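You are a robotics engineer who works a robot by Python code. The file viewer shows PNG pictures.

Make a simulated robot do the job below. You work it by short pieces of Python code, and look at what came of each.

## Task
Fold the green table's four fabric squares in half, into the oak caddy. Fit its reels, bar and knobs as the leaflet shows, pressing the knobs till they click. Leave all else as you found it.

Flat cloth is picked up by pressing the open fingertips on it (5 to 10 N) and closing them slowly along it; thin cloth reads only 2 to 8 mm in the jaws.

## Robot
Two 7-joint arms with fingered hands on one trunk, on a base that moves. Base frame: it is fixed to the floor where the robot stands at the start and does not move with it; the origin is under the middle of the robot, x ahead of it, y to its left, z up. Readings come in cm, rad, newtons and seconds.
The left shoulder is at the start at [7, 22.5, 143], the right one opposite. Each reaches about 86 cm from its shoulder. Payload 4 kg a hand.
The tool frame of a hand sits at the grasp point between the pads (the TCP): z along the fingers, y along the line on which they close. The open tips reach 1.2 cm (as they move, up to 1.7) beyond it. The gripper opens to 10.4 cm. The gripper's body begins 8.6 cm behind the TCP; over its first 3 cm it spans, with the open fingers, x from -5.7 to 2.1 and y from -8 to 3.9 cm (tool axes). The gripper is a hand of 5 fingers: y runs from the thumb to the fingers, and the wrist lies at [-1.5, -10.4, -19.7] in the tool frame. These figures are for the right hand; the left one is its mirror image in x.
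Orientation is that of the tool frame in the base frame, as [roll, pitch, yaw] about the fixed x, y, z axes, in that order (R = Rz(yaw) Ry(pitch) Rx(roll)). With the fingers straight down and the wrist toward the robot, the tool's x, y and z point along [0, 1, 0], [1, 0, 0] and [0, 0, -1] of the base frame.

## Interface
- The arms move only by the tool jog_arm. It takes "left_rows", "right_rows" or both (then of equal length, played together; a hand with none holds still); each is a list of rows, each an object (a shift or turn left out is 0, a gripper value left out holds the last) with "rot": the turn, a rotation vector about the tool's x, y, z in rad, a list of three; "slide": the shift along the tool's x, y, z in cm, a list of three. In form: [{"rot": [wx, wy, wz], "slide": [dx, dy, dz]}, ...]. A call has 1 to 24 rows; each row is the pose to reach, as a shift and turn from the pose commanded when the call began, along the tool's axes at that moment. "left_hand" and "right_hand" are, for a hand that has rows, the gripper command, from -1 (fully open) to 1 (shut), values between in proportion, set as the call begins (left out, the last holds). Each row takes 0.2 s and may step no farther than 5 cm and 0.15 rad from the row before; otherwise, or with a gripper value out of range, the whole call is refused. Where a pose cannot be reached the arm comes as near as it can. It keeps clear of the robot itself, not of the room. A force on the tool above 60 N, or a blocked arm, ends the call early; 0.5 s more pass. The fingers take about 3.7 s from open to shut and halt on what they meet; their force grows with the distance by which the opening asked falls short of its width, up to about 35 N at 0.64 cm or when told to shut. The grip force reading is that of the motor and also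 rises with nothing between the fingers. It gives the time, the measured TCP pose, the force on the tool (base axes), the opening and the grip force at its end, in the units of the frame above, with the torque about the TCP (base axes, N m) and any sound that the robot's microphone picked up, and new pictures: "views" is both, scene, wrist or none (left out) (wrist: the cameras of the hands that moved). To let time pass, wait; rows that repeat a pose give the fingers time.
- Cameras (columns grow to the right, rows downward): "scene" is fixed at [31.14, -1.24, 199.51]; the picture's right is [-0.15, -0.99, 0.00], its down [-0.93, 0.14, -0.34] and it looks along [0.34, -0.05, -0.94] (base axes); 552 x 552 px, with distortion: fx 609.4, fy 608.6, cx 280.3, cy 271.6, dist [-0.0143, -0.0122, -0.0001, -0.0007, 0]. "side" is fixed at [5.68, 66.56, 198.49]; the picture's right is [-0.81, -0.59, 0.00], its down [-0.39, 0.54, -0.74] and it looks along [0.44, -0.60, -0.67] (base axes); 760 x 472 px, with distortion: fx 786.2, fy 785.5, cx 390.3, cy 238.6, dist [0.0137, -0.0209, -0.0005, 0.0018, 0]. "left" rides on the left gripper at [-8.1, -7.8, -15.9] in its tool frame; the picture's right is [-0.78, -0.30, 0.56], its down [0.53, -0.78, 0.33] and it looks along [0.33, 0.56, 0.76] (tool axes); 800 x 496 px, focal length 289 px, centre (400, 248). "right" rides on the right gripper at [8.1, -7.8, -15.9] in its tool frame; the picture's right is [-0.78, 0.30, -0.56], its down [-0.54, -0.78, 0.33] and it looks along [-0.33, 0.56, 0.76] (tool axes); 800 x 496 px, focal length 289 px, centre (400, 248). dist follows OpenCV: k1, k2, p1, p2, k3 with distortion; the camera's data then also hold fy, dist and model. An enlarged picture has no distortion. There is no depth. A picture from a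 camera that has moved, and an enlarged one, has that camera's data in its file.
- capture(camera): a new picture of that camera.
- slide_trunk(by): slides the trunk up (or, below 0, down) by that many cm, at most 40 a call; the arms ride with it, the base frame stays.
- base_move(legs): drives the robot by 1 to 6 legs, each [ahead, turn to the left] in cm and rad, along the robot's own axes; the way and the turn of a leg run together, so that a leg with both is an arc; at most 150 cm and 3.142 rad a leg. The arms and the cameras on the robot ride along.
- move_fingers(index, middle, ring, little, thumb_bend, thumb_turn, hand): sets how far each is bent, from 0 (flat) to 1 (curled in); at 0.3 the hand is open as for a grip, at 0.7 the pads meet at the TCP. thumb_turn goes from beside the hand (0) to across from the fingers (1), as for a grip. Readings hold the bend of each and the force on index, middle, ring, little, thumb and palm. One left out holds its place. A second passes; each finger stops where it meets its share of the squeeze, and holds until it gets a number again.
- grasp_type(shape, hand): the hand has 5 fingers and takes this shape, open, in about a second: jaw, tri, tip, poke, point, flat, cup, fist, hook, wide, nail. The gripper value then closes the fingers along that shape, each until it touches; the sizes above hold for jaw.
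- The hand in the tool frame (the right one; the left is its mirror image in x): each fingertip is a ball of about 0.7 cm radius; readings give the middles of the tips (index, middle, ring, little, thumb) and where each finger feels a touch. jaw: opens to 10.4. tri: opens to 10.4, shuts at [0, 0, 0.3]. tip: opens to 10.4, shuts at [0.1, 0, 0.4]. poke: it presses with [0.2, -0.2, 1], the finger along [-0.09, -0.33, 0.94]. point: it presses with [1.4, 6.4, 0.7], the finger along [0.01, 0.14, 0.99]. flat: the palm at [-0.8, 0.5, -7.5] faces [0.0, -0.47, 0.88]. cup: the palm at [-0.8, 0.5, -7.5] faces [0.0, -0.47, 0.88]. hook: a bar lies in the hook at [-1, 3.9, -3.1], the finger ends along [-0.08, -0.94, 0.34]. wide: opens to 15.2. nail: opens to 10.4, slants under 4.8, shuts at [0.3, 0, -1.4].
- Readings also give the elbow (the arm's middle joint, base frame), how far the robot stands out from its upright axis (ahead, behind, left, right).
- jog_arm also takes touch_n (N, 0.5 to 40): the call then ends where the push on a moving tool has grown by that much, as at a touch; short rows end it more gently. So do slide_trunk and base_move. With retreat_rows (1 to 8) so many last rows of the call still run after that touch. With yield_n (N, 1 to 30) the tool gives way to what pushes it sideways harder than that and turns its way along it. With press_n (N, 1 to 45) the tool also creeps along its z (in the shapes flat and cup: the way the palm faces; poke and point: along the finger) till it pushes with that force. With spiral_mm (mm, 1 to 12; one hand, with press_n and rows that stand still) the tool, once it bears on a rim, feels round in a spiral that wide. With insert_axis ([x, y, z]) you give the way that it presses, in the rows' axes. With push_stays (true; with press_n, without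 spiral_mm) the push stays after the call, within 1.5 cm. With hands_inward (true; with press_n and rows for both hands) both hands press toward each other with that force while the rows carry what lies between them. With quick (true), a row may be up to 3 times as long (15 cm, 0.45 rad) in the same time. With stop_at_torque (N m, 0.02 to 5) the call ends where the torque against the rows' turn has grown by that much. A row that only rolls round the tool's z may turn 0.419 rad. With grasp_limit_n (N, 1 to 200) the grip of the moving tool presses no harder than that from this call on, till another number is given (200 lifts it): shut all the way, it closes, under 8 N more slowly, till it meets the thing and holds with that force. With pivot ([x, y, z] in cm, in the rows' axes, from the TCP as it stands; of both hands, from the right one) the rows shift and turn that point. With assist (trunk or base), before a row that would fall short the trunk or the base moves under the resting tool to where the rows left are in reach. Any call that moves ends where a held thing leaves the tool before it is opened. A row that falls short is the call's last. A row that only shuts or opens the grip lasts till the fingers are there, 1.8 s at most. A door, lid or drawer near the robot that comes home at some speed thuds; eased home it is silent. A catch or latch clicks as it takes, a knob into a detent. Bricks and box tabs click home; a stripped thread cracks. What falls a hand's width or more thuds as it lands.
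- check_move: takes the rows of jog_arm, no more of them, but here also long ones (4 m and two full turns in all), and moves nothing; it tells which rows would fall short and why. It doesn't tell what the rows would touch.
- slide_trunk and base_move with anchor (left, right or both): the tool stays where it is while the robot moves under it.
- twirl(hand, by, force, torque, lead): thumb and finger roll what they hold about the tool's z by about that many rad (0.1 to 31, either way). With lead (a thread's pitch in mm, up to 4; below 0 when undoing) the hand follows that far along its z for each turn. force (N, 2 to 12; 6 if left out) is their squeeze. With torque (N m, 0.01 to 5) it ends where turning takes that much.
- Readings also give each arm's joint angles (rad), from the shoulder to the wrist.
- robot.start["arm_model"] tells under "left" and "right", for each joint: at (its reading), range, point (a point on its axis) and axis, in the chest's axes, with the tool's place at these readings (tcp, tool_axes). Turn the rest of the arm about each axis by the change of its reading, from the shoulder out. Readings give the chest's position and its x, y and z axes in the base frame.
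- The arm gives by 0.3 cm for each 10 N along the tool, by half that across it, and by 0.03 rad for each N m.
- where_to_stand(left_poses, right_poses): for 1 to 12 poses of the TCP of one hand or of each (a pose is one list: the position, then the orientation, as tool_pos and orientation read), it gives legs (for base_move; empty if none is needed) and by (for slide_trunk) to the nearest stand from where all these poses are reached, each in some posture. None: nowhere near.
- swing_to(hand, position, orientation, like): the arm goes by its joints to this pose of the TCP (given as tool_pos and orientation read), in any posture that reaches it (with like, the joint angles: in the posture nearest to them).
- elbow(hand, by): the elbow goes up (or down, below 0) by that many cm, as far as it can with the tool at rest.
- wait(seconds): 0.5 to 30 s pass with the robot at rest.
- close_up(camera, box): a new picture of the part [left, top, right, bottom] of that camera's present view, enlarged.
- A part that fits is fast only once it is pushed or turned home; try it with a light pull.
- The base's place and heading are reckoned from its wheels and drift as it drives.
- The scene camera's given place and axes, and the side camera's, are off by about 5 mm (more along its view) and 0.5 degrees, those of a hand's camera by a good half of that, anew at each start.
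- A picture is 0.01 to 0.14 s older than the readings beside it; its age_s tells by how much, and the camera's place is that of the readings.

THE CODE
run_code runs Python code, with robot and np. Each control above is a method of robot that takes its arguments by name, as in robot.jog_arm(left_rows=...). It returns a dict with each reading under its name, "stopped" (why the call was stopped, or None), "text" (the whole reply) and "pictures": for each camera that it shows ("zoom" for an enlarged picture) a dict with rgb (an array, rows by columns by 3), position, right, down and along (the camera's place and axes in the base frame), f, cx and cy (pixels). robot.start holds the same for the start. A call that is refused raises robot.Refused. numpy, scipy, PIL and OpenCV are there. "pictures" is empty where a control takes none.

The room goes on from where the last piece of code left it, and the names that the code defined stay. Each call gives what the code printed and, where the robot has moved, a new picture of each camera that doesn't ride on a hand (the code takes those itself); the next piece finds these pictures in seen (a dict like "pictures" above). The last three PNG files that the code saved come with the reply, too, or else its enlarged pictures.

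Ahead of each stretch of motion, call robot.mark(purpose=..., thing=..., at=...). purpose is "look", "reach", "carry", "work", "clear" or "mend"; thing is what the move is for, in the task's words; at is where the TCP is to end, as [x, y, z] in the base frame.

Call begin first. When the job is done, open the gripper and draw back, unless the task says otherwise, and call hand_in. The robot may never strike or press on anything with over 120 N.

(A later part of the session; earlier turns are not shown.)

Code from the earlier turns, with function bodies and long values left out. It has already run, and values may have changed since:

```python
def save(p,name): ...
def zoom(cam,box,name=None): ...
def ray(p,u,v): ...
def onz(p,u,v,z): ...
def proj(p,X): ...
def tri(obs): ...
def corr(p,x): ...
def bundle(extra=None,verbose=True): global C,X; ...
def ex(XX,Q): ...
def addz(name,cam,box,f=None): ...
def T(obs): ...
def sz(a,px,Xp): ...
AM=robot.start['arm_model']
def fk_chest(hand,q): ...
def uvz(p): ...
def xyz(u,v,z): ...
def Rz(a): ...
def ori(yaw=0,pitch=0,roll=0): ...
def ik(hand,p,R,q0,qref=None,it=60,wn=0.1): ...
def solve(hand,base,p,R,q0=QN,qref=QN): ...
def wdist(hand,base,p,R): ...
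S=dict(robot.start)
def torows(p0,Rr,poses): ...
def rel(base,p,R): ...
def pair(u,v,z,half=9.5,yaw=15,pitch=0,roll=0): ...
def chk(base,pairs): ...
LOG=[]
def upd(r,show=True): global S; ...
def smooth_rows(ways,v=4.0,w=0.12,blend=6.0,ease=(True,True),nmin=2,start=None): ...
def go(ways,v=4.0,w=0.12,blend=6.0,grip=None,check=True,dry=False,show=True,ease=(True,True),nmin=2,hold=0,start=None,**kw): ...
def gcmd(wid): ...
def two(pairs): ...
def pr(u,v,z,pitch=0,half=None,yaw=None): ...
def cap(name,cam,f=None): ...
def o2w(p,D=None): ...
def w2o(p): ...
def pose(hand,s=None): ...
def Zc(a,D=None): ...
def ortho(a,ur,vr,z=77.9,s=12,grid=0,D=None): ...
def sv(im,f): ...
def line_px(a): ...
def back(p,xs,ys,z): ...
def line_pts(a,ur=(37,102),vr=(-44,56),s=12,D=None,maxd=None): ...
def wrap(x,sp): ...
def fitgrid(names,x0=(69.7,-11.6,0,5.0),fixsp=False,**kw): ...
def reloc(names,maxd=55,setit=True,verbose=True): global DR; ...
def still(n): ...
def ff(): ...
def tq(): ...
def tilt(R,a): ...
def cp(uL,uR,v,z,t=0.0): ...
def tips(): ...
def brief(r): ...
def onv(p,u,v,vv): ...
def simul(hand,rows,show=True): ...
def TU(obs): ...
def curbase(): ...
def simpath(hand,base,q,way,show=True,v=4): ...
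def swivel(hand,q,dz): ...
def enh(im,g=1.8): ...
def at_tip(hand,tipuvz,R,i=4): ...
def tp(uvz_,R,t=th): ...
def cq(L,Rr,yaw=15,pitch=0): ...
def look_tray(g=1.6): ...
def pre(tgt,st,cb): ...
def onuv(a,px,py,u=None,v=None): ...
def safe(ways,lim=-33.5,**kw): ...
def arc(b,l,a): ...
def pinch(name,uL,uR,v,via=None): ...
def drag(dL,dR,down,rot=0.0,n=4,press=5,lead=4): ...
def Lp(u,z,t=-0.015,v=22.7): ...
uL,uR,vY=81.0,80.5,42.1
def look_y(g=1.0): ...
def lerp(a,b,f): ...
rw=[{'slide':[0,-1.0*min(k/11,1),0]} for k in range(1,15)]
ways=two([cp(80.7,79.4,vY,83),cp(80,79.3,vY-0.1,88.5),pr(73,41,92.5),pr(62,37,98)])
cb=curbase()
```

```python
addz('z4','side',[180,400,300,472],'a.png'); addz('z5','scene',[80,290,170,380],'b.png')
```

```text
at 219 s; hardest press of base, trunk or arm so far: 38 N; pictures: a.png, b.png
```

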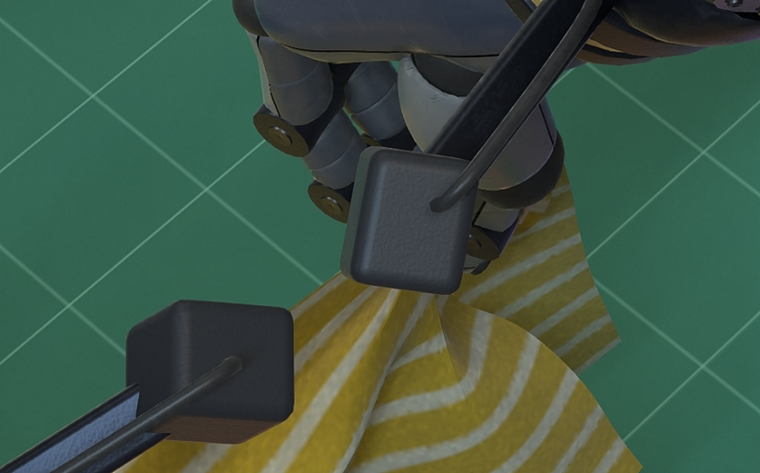

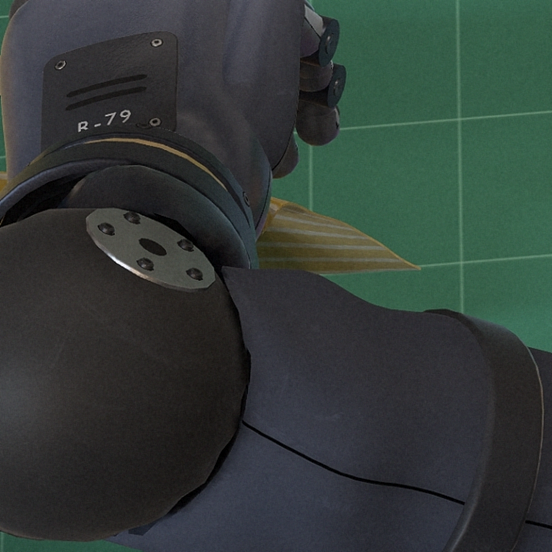

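```python
print('far R',TU([('z4',621,341),('z5',420,268)]))
cb=curbase(); st=arc(cb,-8,-0.875)
for h in('left','right'):
    q=np.array(S[h+'_joint angles']); k=0 if h=='left' else 1
    for cz in (127,132):
        q1,o=simpath(h,(st[0],st[1],st[2],cz),q,[pr(52,-21,99)[k],pr(56,-23.2,97)[k],pr(56,-23.2,93)[k],pr(47,-23.2,85)[k],pr(42,-23.2,85,-10)[k]])
for i in (61,62,63,64,65,66): print(i,LOG[i]['chest position'],LOG[i]['robot x, y, heading'],np.round(LOG[i]['right_joint angles'],2),uvz(LOG[i]['right_elbow']).round(0))
print(np.round(S['right_joint angles'],2))
```

```text
far R (array([62. , 22.8, 87. ]), [0.0, 0.0])
l from [61.  3. 98.] elb minv 17.4 minz 107.0 end [ 48.  17. 107.] err 0.0 q4 1.46 2.04 q2min -0.09 q6 -1.84 q [ 0.89 -0.09 -1.52  1.47  0.43 -1.73  1.83]
l from [ 61.   3. 103.] elb minv 18.0 minz 109.0 end [ 46.  18. 109.] err 0.0 q4 1.33 2.03 q2min -0.1 q6 -1.77 q [ 0.81 -0.1  -1.54  1.35  0.35 -1.62  1.81]
r from [46. -9. 98.] elb minv -27.6 minz 97.0 end [  6. -27. 102.] err 0.0 q4 1.4 2.19 q2min 0.12 q6 -1.97 q [ 0.31  0.62 -0.27  1.63  0.86 -1.33 -0.41]
r from [ 46.  -9. 103.] elb minv -27.4 minz 102.0 end [  6. -26. 107.] err 0.0 q4 1.32 2.19 q2min 0.12 q6 -1.97 q [ 0.29  0.62 -0.35  1.52  0.87 -1.18 -0.44]
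61 [18.08, 7.22, 132.03] [18.49, 7.46, 0.02] [ 0.26  0.38 -0.66  2.25  0.09 -1.69  0.68] [ 37. -23. 102.]
62 [9.42, 9.63, 132.04] [9.39, 9.89, -0.575] [ 0.27  0.37 -0.66  2.25  0.09 -1.69  0.68] [  7. -27. 102.]
63 [9.48, 9.74, 132.02] [9.39, 9.89, -0.575] [ 0.18  0.25 -0.55  2.25  0.   -1.7   0.52] [  7. -23. 101.]
64 [9.5, 9.62, 132.09] [9.39, 9.9, -0.575] [ 0.64  0.34 -0.43  1.44  0.74 -1.29 -0.31] [ 17. -31. 108.]
65 [9.48, 9.62, 132.02] [9.39, 9.89, -0.575] [ 0.3   0.44 -0.38  1.52  0.76 -1.04 -0.44] [  7. -30. 104.]
66 [9.48, 9.63, 132.06] [9.39, 9.89, -0.575] [ 0.24  0.55 -0.35  1.73  0.79 -1.21 -0.35] [  3. -32. 105.]
[ 0.36  0.09 -0.72  2.19 -0.22 -2.    0.8 ]
at 219 s; hardest press of base, trunk or arm so far: 38 N; pictures: none, as the robot has not moved
```

```python
robot.mark(purpose='carry',thing='yellow fabric square',at=xyz(46.5,-8.9,97.8).tolist())
upd(robot.base_move(legs=[[-8,-0.875]]))
cap('t1','left','a.png'); cap('t2','right','b.png')
reloc(['t1','t2'])
print(curbase(),[uvz(pose(h)[0]).round(1) for h in('left','right')])
```

```text
t 222.0 stopped: None | base [12.33, 16.64, -0.575] chest z 127.02 {'hardest press of base, trunk or arm so far': '38 N', 'stops so far': 1}
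   left [61.27  3.21 97.86] F [-2.0, 1.1, -1.0] w 0.2 g 11.2 elb [ 59.  44. 118.]
   right [46.49 -8.88 97.68] F [-1.2, 1.0, 0.3] w 0.55 g 12.2 elb [ 17. -13.  97.]
reloc ['t1', 't2'] 5602 6419 D [-0.216 -0.108  0.01 ] inl 0.53 change at caddy [0.16 0.07]
(np.float64(12.047749487594821), np.float64(16.76427373340773), np.float64(-32.293129669380484), np.float64(127.01999999999998)) [array([61.4,  3.3, 97.9]), array([46.6, -8.9, 97.7])]
at 223 s; hardest press of base, trunk or arm so far: 38 N; pictures: scene, side, a.png, b.png
```

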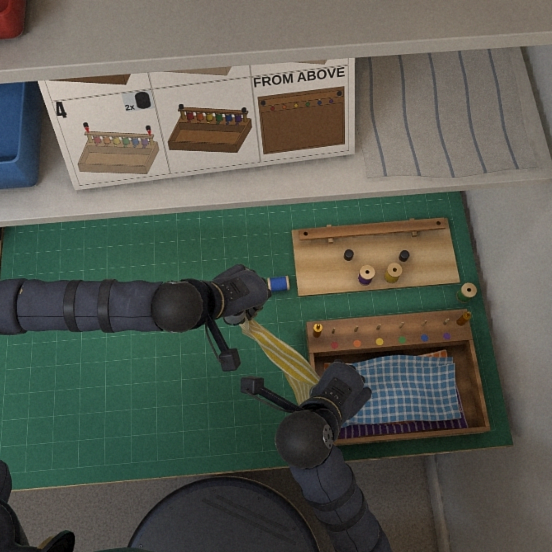

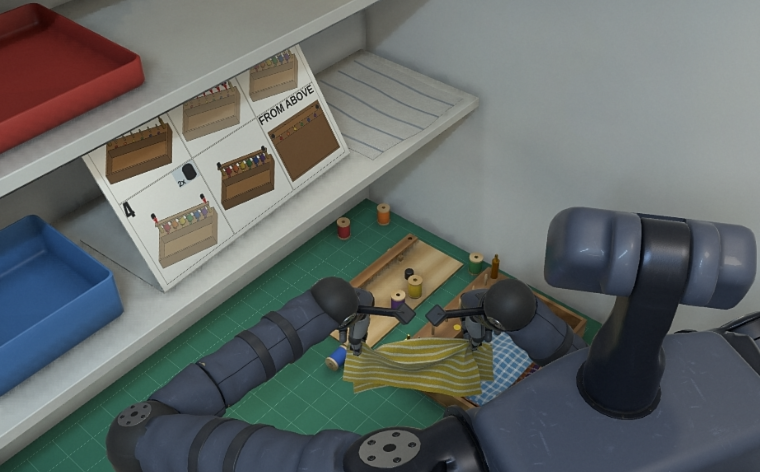

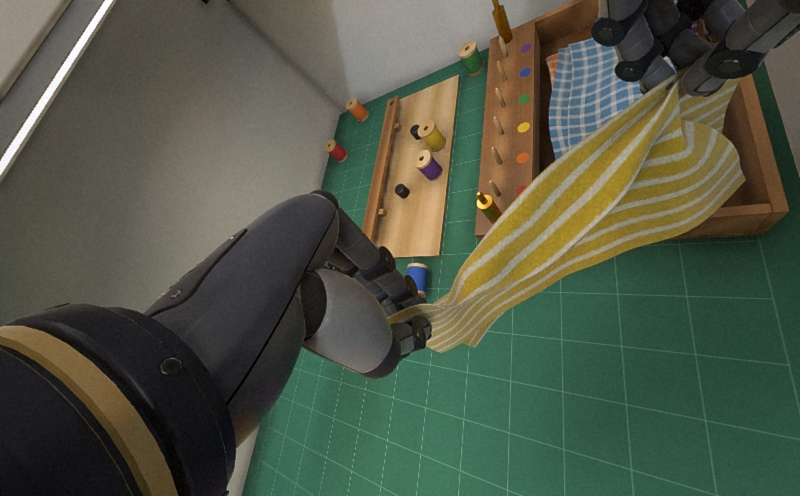

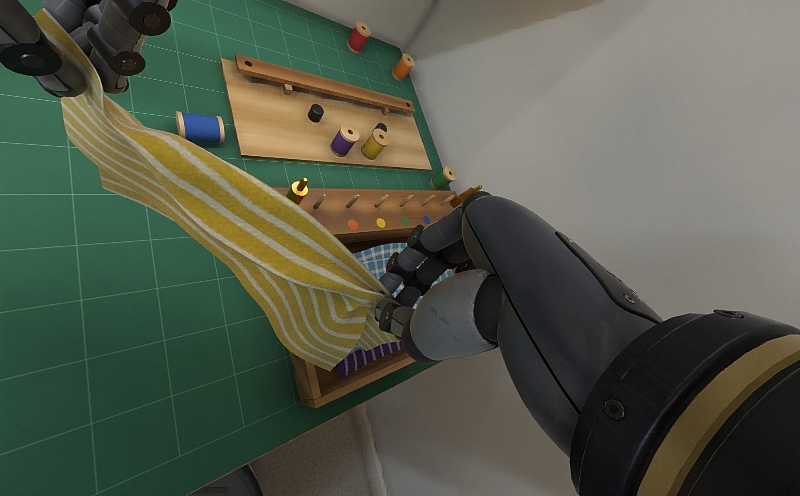

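```python
addz('z4','side',[320,310,540,420],'a.png')
pl,pr_=pose('left')[0],pose('right')[0]; mid=(pl+pr_)/2; e2=(pl-pr_); e2[2]=0; e2/=np.linalg.norm(e2); e1=np.array([e2[1],-e2[0],0])
loc=lambda x:np.array([(x-mid)@e1,(x-mid)@e2,x[2]-mid[2]]).round(1)
for nm,ob in {'nearL':[('t1',438,351),('t2',70,142)],'farL':[('t1',475,348),('t2',103,189)],'nearR':[('t1',745,181),('t2',331,371)]}.items():
    x,e=T(ob); print(nm,loc(x),e)
for px,py in [(520,305),(560,277),(600,257),(640,245),(680,234),(710,213)]:
    print(px,py,loc(onz(Zc('t1'),px,py,87.0)))
for h in('left','right'):
    k=0 if h=='left' else 1
    q1,o=simpath(h,curbase(),np.array(S[h+'_joint angles']),[pr(44,-17,97.5)[k],pr(42,-22.9,95)[k],pr(44,-22.9,91)[k],pr(52,-22.9,84.5)[k],pr(55,-22.9,84.5,10)[k],pr(55,-22.9,90,10)[k]])
```

```text
nearL [ -0.8  13.6 -10.7] [0.17, 0.17]
farL [ -1.7  11.  -13.2] [0.06, 0.06]
nearR [ -3.4 -12.  -10.5] [0.05, 0.05]
520 305 [ -1.5   4.9 -10.8]
560 277 [ -1.5   0.9 -10.8]
600 257 [ -2.1  -2.4 -10.8]
640 245 [ -3.   -4.9 -10.8]
680 234 [ -3.9  -7.1 -10.8]
710 213 [ -3.8  -9.3 -10.8]
l from [61.  3. 98.] elb minv 14.8 minz 111.0 end [ 54.  18. 115.] err 0.04 q4 1.39 2.12 q2min -0.11 q6 -1.98 q [ 1.2   0.01 -1.75  1.49  0.43 -1.66  1.94]
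r from [47. -9. 98.] elb minv -28.0 minz 97.0 end [ 13. -25. 101.] err 0.11 q4 1.36 2.24 q2min 0.11 q6 -1.98 q [ 0.48  0.45 -0.24  1.45  0.92 -1.1  -0.54]
at 223 s; hardest press of base, trunk or arm so far: 38 N; pictures: a.png
```

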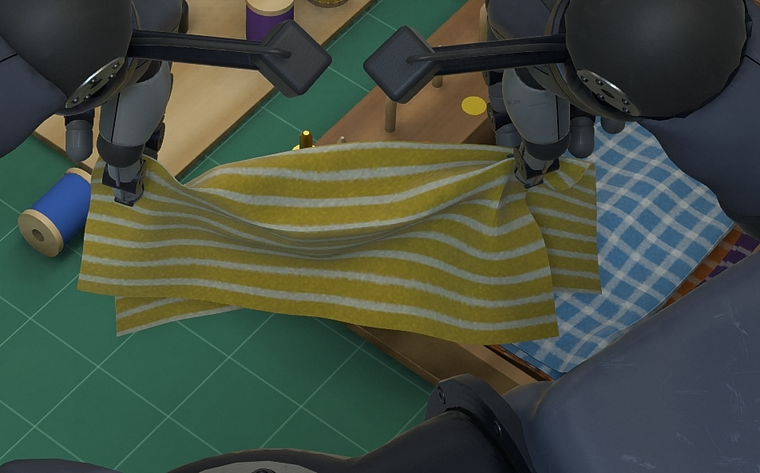

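```python
for nm,ob in {'nearL':[('t1',438,351),('t2',70,142),('z4',78,290)],'farL':[('t1',475,348),('t2',103,189),('z4',117,335)],'nearR':[('t1',745,181),('t2',331,371),('z4',557,336)]}.items():
    x,e=T(ob); print(nm,loc(x),e)
o,d=ray(Zc('z4'),601,292)
for t in (0.5,0,-0.5): print('farR',loc(o+d*((mid-o)@e1+t)/(d@e1)))
addz('z1','left',[500,0,700,180],'a.png'); addz('z2','scene',[305,330,495,460],'b.png'); addz('z3','side',[440,310,600,420],'c.png')
```

```text
nearL [-1.3 12.7 -9. ] [0.27, 0.22, 0.07]
farL [ -1.9  10.7 -12.1] [0.12, 0.15, 0.13]
nearR [ -3.7 -11.4  -9.3] [0.07, 0.2, 0.13]
farR [  0.5 -14.  -11.1]
farR [ -0.  -13.9 -10.5]
farR [ -0.5 -13.8  -9.9]
at 223 s; hardest press of base, trunk or arm so far: 38 N; pictures: a.png, b.png, c.png
```

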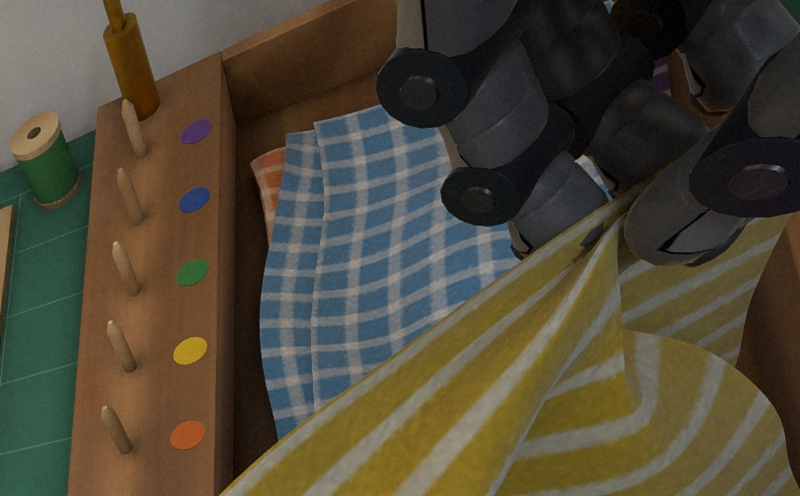

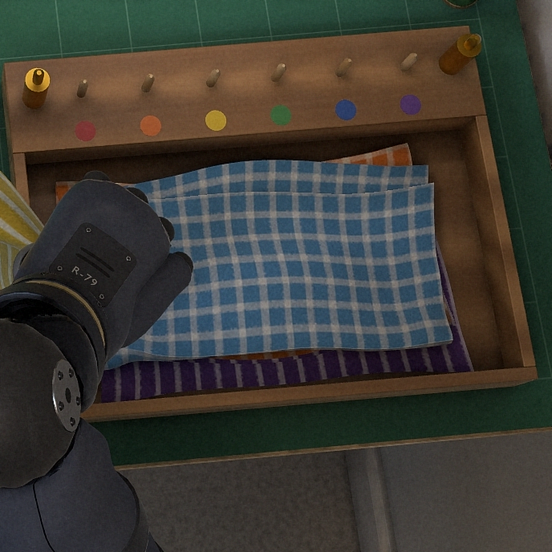

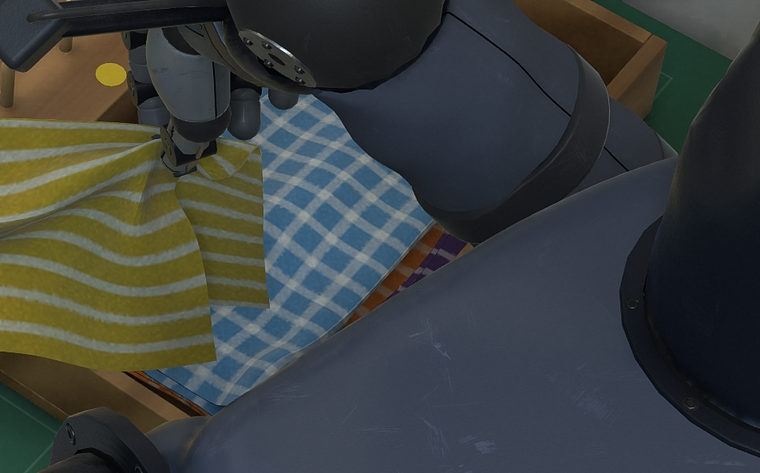

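```python
print(TU([('z1',314,123),('z2',434,184)]),TU([('z1',287,134),('z2',427,165)]),TU([('z1',252,160),('z2',409,144)]))
def sweep(a,b,u,v,zs,h=1.6):
    out=[]
    for z in zs:
        A=ortho(a,(u-h,u+h),(v-h,v+h),z,10).astype(float).mean(2); B=ortho(b,(u-h,u+h),(v-h,v+h),z,10).astype(float).mean(2)
        A-=A.mean();B-=B.mean(); out.append((A*B).sum()/np.sqrt((A*A).sum()*(B*B).sum()+1e-9))
    i=int(np.argmax(out)); return round(zs[i],1),round(out[i],2)
zs=np.arange(79.4,83,0.1)
for u,v in [(44.5,-19),(44.5,-22),(46,-21),(47.5,-21),(49,-23),(50.5,-24)]: print(u,v,sweep('z2','z3',u,v,zs))
for u,v in [(50,-31),(52,-31),(52,-27),(52,-23),(53.5,-25)]: print(u,v,sweep('z2','z1',u,v,zs))
sv(np.concatenate([ortho('z2',(38,58),(-40,-6),80.6,20,2),ortho('z3',(38,58),(-40,-6),80.6,20,2)],0),'a.png')
```

```text
(array([ 53. , -35.7,  79.6]), [0.05, 0.05]) (array([ 54.3, -35.4,  79.9]), [0.01, 0.01]) (array([ 55.8, -34.4,  80. ]), [0.02, 0.02])
44.5 -19 (np.float64(80.6), np.float64(0.87))
44.5 -22 (np.float64(80.6), np.float64(0.94))
46 -21 (np.float64(80.5), np.float64(0.92))
47.5 -21 (np.float64(80.8), np.float64(0.74))
49 -23 (np.float64(80.6), np.float64(0.59))
50.5 -24 (np.float64(80.0), np.float64(0.44))
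50 -31 (np.float64(79.6), np.float64(0.91))
52 -31 (np.float64(79.7), np.float64(0.85))
52 -27 (np.float64(79.9), np.float64(0.93))
52 -23 (np.float64(80.1), np.float64(0.84))
53.5 -25 (np.float64(82.1), np.float64(0.75))
at 223 s; hardest press of base, trunk or arm so far: 38 N; pictures: a.png
```

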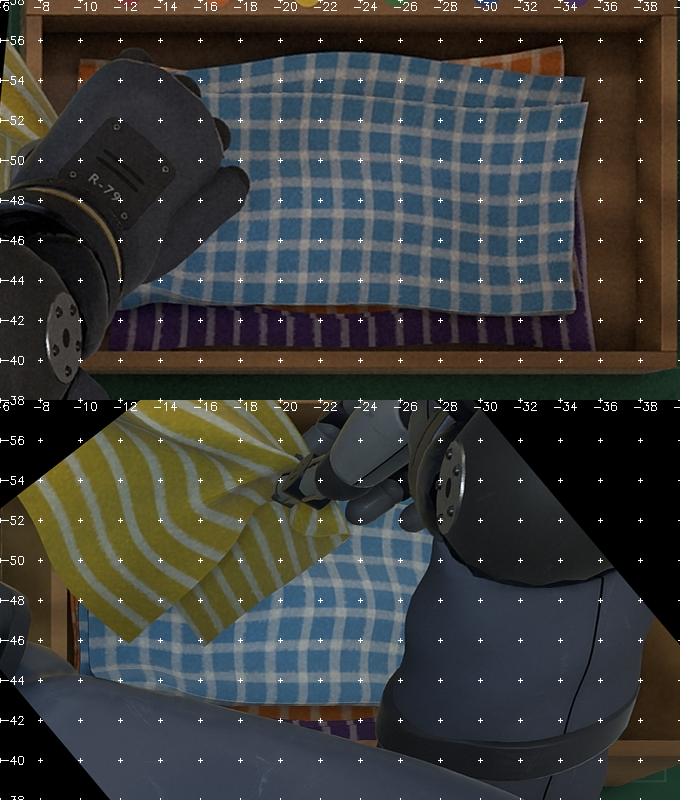

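```python
def rpair(u,v,z,ang,half=9.55,yaw=9,pitch=0):
    a=np.radians(ang); d=np.array([-np.sin(a),np.cos(a)])*half
    return (xyz(u+d[0],v+d[1],z),ori(ang-yaw,pitch)),(xyz(u-d[0],v-d[1],z),ori(ang+yaw,pitch))
print([uvz(p[0]).round(1) for p in rpair(54,-2.8,97.8,-50.5)])
ways=two([rpair(50,-10,97.8,-34),rpair(46,-17.5,97.3,-15),cq((44.4,-13.2,95.5),(43.1,-32.3,95.0),yaw=9)])
robot.mark(purpose='carry',thing='yellow fabric square',at=xyz(43.1,-32.3,95).tolist())
safe(ways,v=3,w=0.1,blend=4)
cap('t3','left','a.png'); cap('t4','right','b.png')
print(np.round(S['right_joint angles'],2))
```

```text
[array([61.4,  3.3, 97.8]), array([46.6, -8.9, 97.8])]
right elbow min v -28.1 min z 96.6 end elbow [  5. -28. 103.] wrist min v -35.4 maxerr 0.14 q [ 0.31  0.67 -0.12  1.84  0.98 -1.4  -0.33]
t 225.7 stopped: None | base [12.33, 16.64, -0.575] chest z 127.07 {'hardest press of base, trunk or arm so far': '38 N', 'stops so far': 1}
   left [ 44.42 -13.26  95.45] F [-2.0, 2.1, -1.0] w 0.2 g 12.0 elb [ 51.  16. 112.]
   right [ 43.11 -32.3   95.08] F [-1.0, 2.2, 1.7] w 0.55 g 11.8 elb [  4. -29. 104.]
[ 0.32  0.74 -0.18  1.84  1.02 -1.34 -0.3 ]
at 226 s; hardest press of base, trunk or arm so far: 38 N; pictures: scene, side, a.png, b.png
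```

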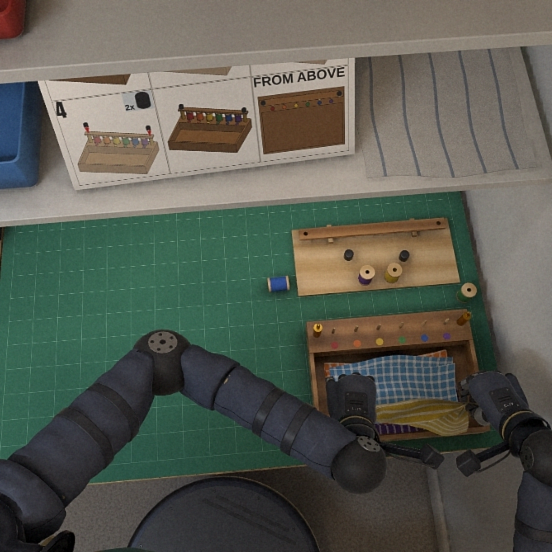

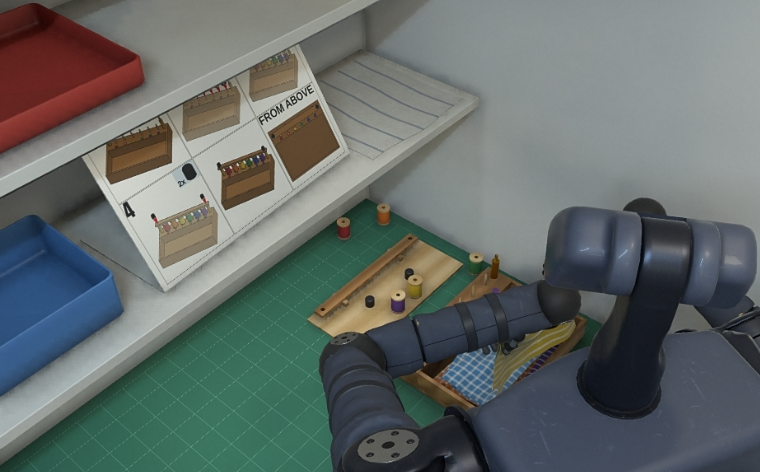

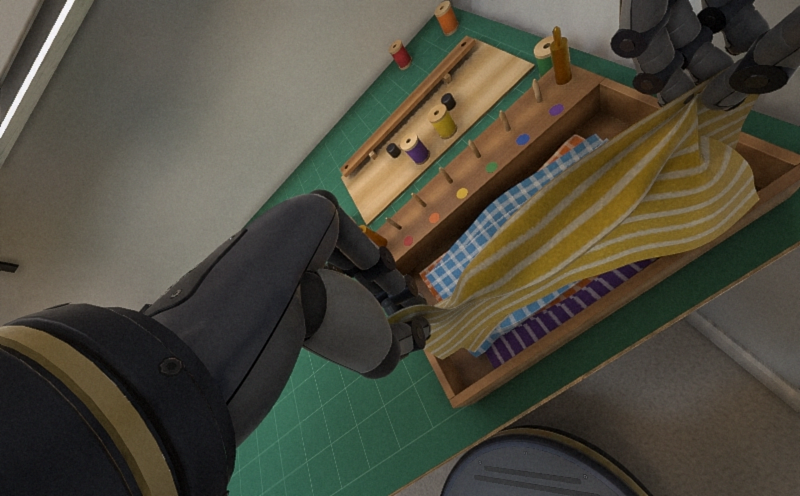

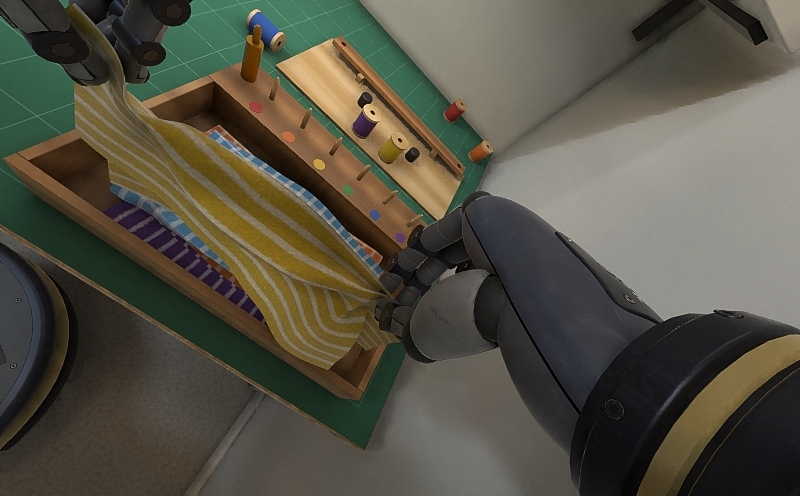

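```python
cap('t3','left','a.png'); cap('t4','right','b.png'); addz('z2','scene',[305,340,495,460],'c.png')
print('nearL',TU([('t3',442,359),('t4',76,127)]),'farL',TU([('t3',474,352),('t4',111,182)]),'nearR',TU([('t3',759,199),('t4',327,370)]))
```

```text
nearL (array([ 42.1, -10.7,  88.4]), [0.1, 0.1]) farL (array([ 42.2, -11.9,  83.1]), [0.02, 0.02]) nearR (array([ 39.3, -33.7,  86.1]), [0.06, 0.06])
at 226 s; hardest press of base, trunk or arm so far: 38 N; pictures: a.png, b.png, c.png
```

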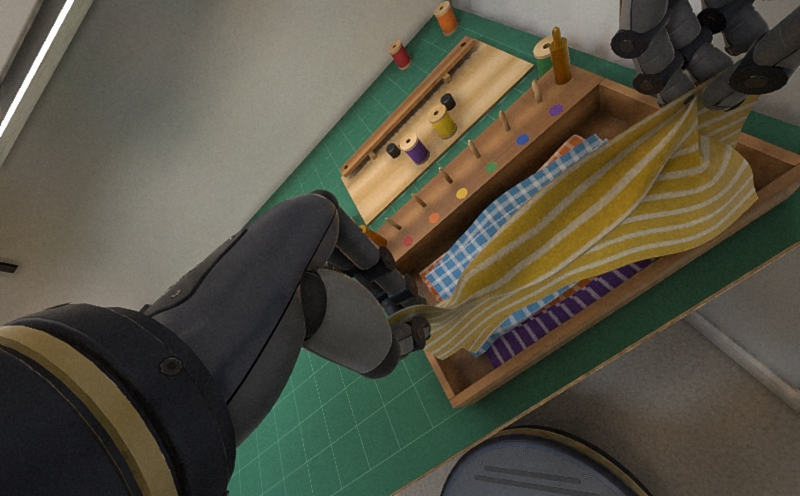

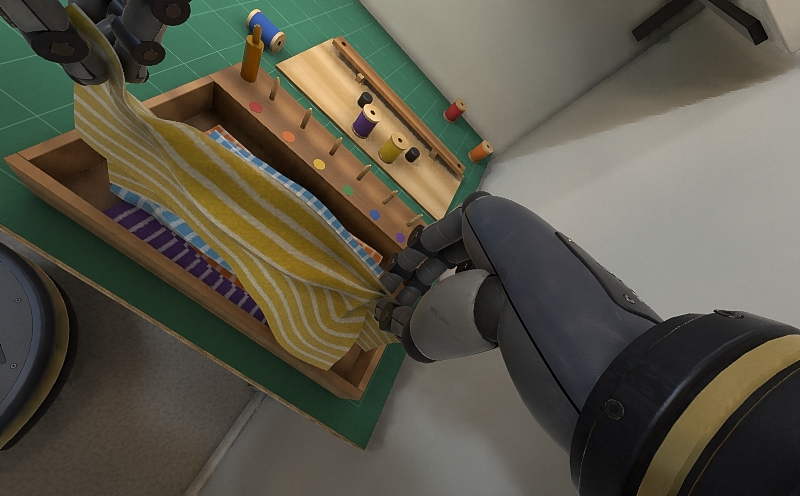

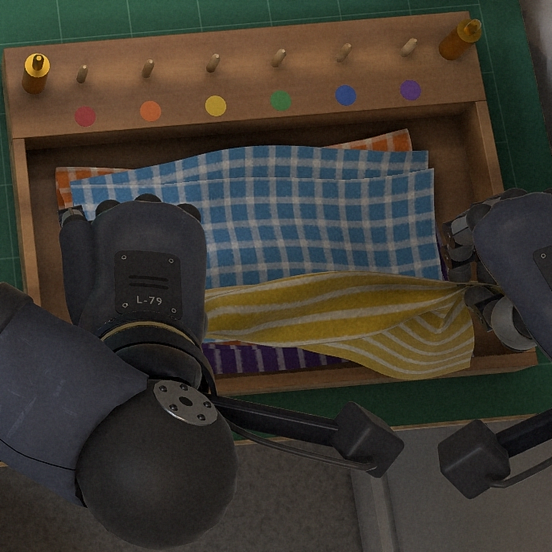

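```python
vL,vR=-13.2,-32.3
def q2(L,R,pitch=0): return cq((L[0],vL,L[1]),(R[0],vR,R[1]),yaw=9,pitch=pitch)
ways=two([q2((45.1,92.8),(43.3,92.6)),q2((44.6,89.8),(43.5,90.4)),q2((46.6,87.3),(46.0,88.2)),q2((49.3,85.0),(49.0,85.6)),q2((51.5,83.4),(51.9,83.4))])
robot.mark(purpose='work',thing='yellow fabric square',at=xyz(51.9,vR,83.4).tolist())
safe(ways,v=1.2,blend=1.5)
look_tray(1.4)
```

```text
right elbow min v -29.3 min z 101.5 end elbow [ 12. -26. 102.] wrist min v -35.4 maxerr 0.0 q [ 0.46  0.49 -0.36  1.37  0.88 -1.1  -0.5 ]
t 229.8 stopped: None | base [12.33, 16.64, -0.575] chest z 126.95 {'hardest press of base, trunk or arm so far': '38 N', 'stops so far': 1}
   left [ 51.47 -13.14  83.43] F [-1.3, 1.0, 0.7] w 0.2 g 11.9 elb [ 51.  19. 109.]
   right [ 51.9  -32.32  83.3 ] F [-1.0, 0.9, 2.2] w 0.55 g 12.1 elb [ 12. -26. 102.]
at 230 s; hardest press of base, trunk or arm so far: 38 N; pictures: scene, side, a.png, b.png, c.png
```

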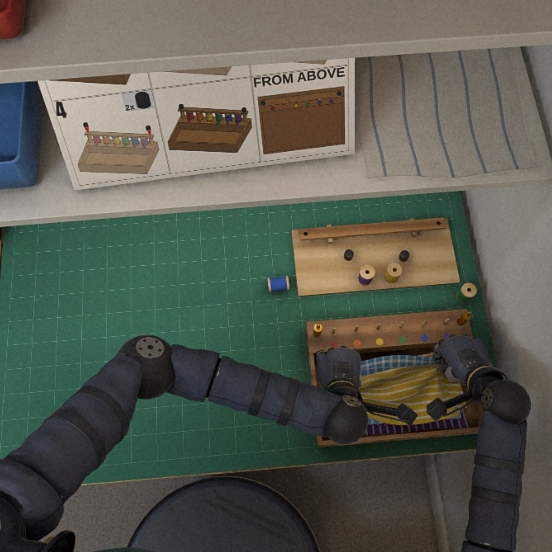

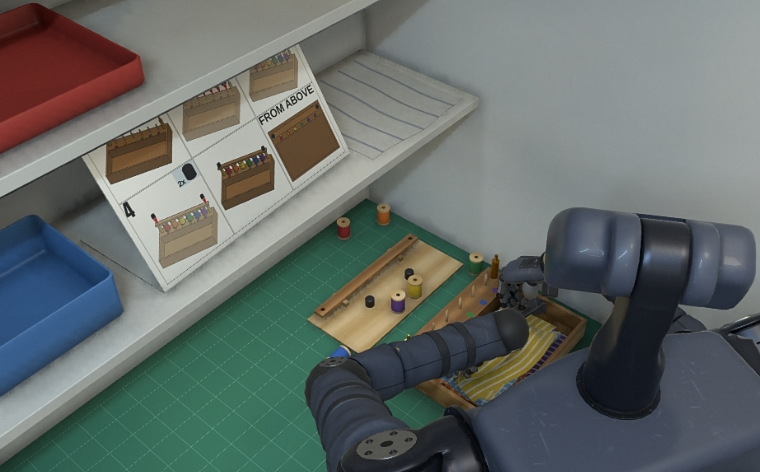

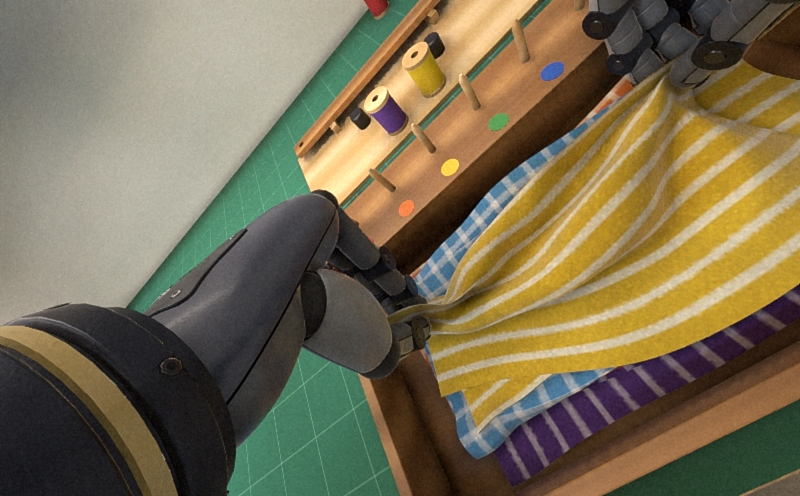

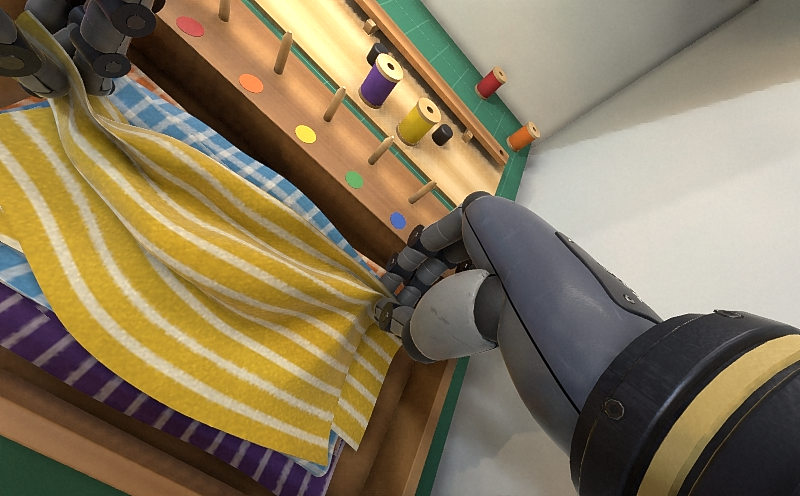

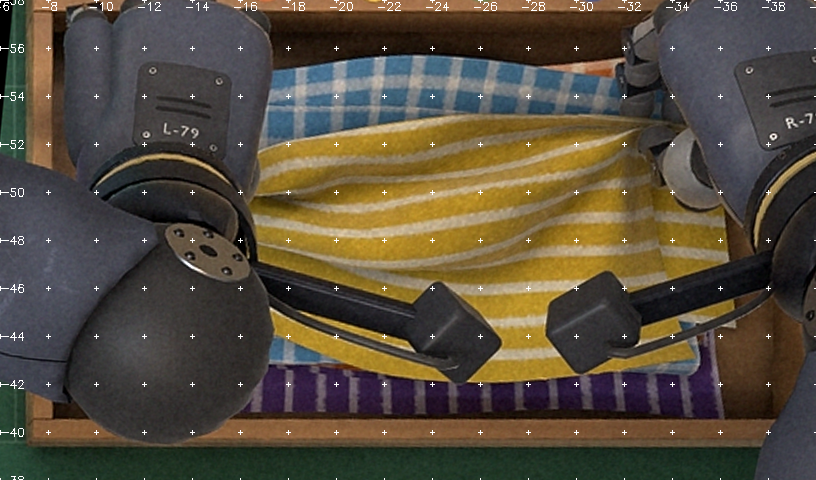

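```python
ways=two([q2((51.8,83.0),(52.1,83.0)),q2((53.4,82.8),(53.4,82.8),4),q2((54.6,84.6),(54.6,84.6),6),q2((53.5,90),(53.5,90),4)])
rows=smooth_rows(ways,v=0.9,blend=1.0,w=0.03)
print(len(rows['left']))
robot.mark(purpose='clear',thing='yellow fabric square',at=xyz(53.5,vR,90).tolist())
safe(ways,v=0.9,blend=1.0,w=0.03,grip=gcmd(2.4))
look_tray(1.4)
```

```text
13
right elbow min v -27.0 min z 101.2 end elbow [ 13. -27. 103.] wrist min v -35.7 maxerr 0.0 q [ 0.52  0.51 -0.33  1.48  0.91 -1.17 -0.43]
t 232.8 stopped: None | base [12.33, 16.64, -0.575] chest z 126.95 {'hardest press of base, trunk or arm so far': '38 N', 'stops so far': 1}
   left [ 53.46 -13.13  89.93] F [-1.1, 2.2, -1.5] w 2.4 g 0.0 elb [ 53.  19. 112.]
   right [ 53.5  -32.33  90.  ] F [-0.8, 0.9, -0.5] w 2.4 g 0.1 elb [ 13. -27. 103.]
at 233 s; hardest press of base, trunk or arm so far: 38 N; pictures: scene, side, a.png, b.png, c.png
```

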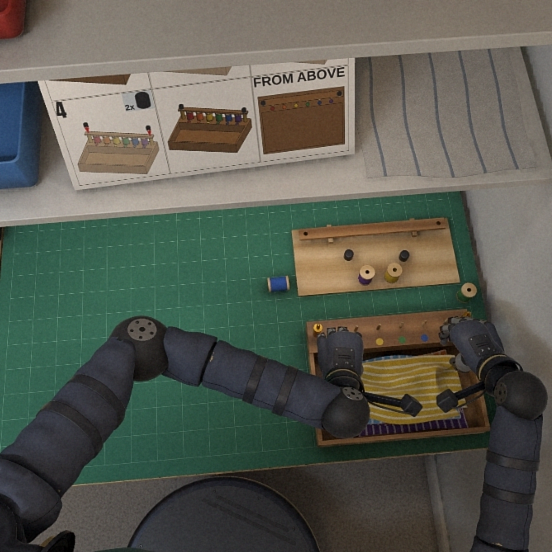

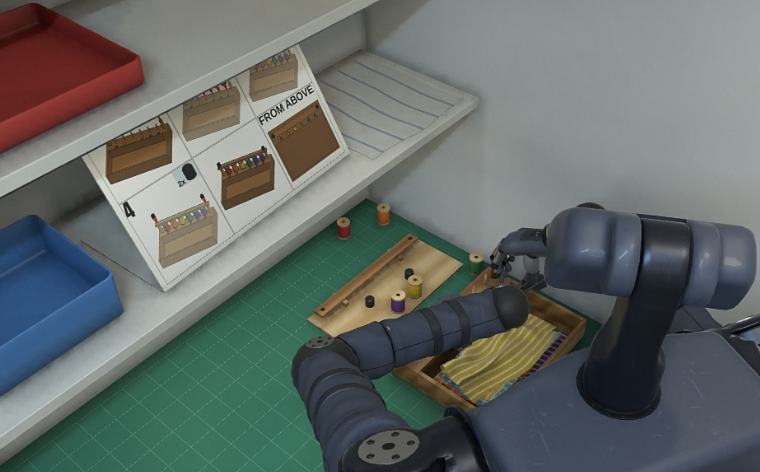

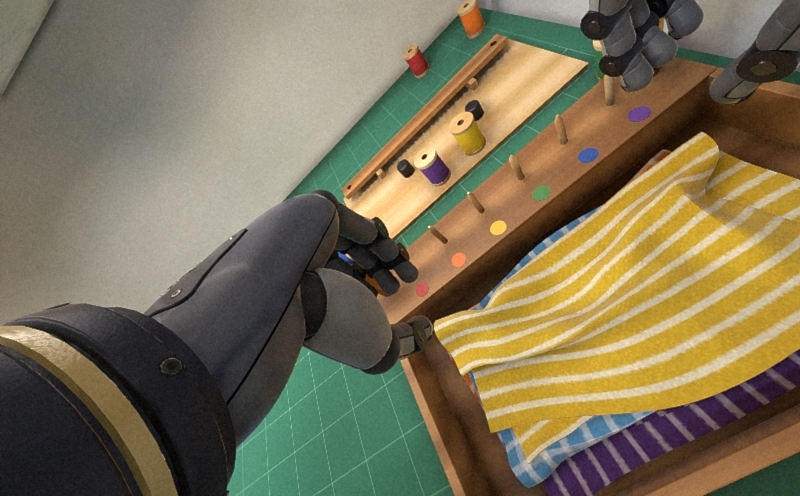

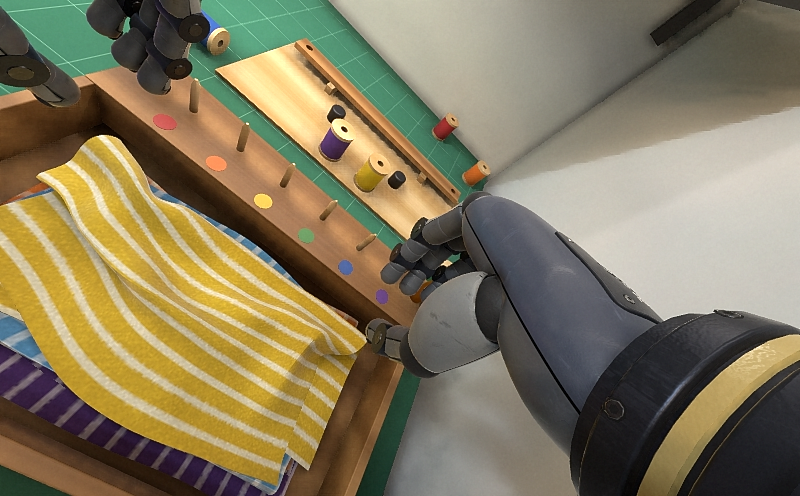

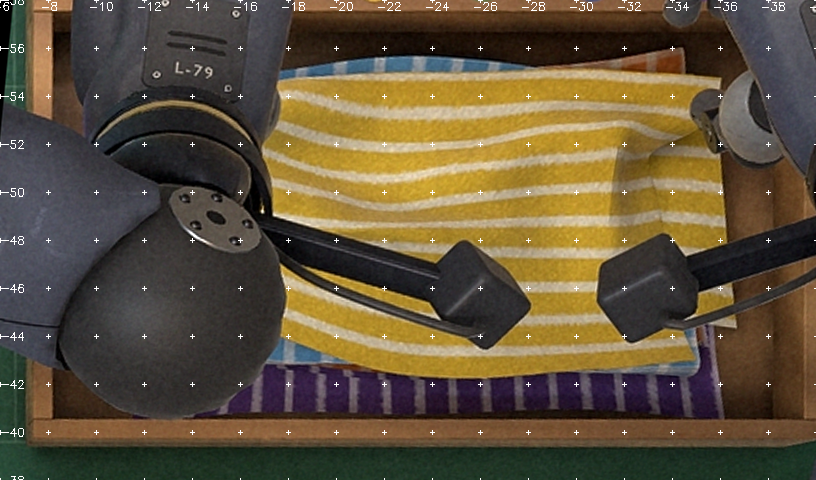

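```python
sv(enh(np.concatenate([ortho('t1',(38,58),(-40,-6),81.0,22,2),ortho('t2',(38,58),(-40,-6),81.0,22,2)],0),1.4),'a.png')
addz('z1','left',[410,280,650,490],'b.png'); addz('z2','right',[0,110,260,370],'c.png')
```

```text
at 233 s; hardest press of base, trunk or arm so far: 38 N; pictures: a.png, b.png, c.png
```

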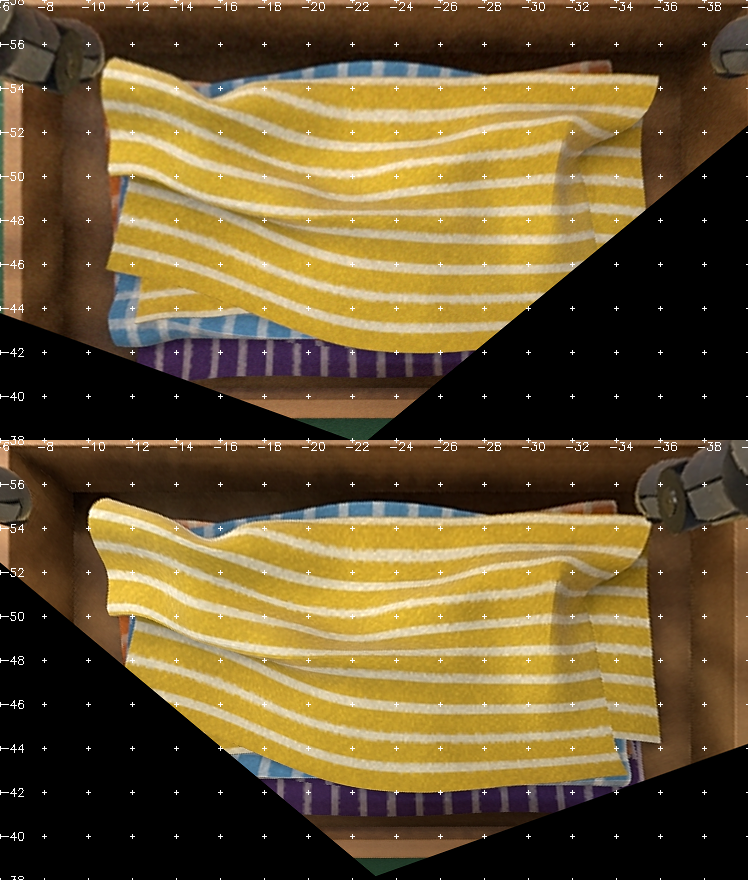

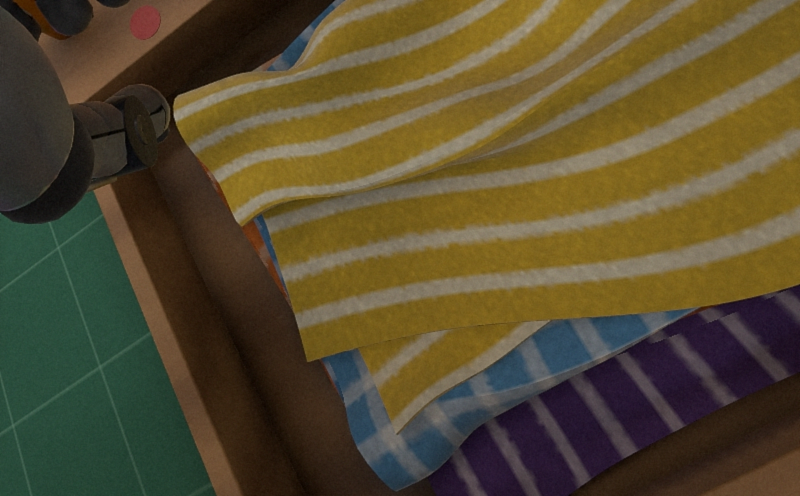

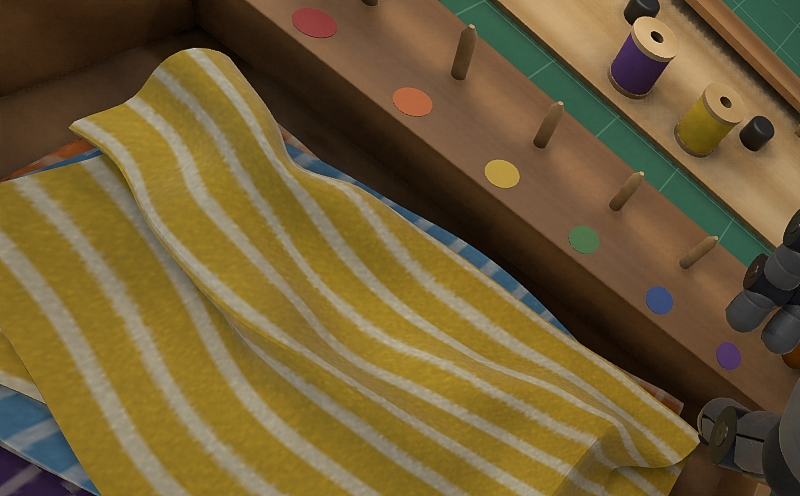

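```python
robot.mark(purpose='reach',thing='red reel',at=xyz(97,-30.7,81).tolist())
upd(robot.grasp_type(shape='tip',hand='right')); tips(); print(S['right_fingertips'])
addz('z1','left',[500,0,800,186],'a.png'); cap('t2','right','b.png'); addz('z3','side',[460,200,580,320],'c.png')
print(AM['right']['range']); print(np.round(AM['right']['point'],1), AM['right']['at'], np.round(AM['right']['axis'],2))
```

```text
t 233.7 stopped: None | base [12.33, 16.64, -0.575] chest z 126.95 {'hardest press of base, trunk or arm so far': '38 N', 'stops so far': 1}
   left [ 53.48 -13.17  90.  ] F [-1.1, 1.3, -1.3] w 2.4 g 0.0 elb [ 53.  19. 112.]
   right [ 53.51 -32.34  90.  ] F [-0.9, 0.9, -0.6] w 9.24 g 0.0 elb [ 13. -27. 103.]
   left bend [0.61, 0.61, 0.61, 0.61, 0.61, 1.0] y [1.92, 1.87, 2.0, 2.09, -1.99] z [0.39, 0.43, 0.04, -1.22, 0.31] ff [0.0, 0.1, 0.0, 0.1, 0.0, 0.0] Fm [-1.8, 0.12, 2.44]
   right bend [0.31, 0.92, 0.94, 0.93, 0.34, 0.97] y [5.92, -0.38, -0.67, -0.87, -5.88] z [0.2, -4.51, -5.28, -5.73, 0.19] ff [0.0, 0.0, 0.0, 0.1, 0.0, 0.0] Fm [2.84, 0.59, 6.26]
[[0.01, 5.92, 0.2], [-0.87, -0.38, -4.51], [-2.47, -0.67, -5.28], [-3.6, -0.87, -5.73], [-0.02, -5.88, 0.19]]
[[-1.15192, 2.96706], [-0.40143, 2.56563], [-2.56563, 2.56563], [0.03491, 2.51327], [-2.86234, 2.86234], [-2.00713, 2.00713], [-3.00197, 3.00197]]
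[[  7.  -15.5   0. ]
 [  7.  -22.5   0. ]
 [  1.9 -26.7  -7.4]
 [ -8.2 -37.1 -25.5]
 [  1.9 -37.5 -26.1]
 [ 22.8 -36.2 -23.8]
 [ 26.1 -36.3 -28.2]] [-0.60161, 0.44087, 0.2885, 2.2314, 0.48311, -1.03568, 0.06807] [[ 0.   -1.    0.  ]
 [-0.82  0.    0.57]
 [-0.51 -0.43 -0.75]
 [-0.   -0.87  0.5 ]
 [ 0.99  0.06  0.11]
 [ 0.05 -1.    0.04]
 [ 0.6  -0.   -0.8 ]]
at 235 s; hardest press of base, trunk or arm so far: 38 N; pictures: scene, side, a.png, b.png, c.png
```

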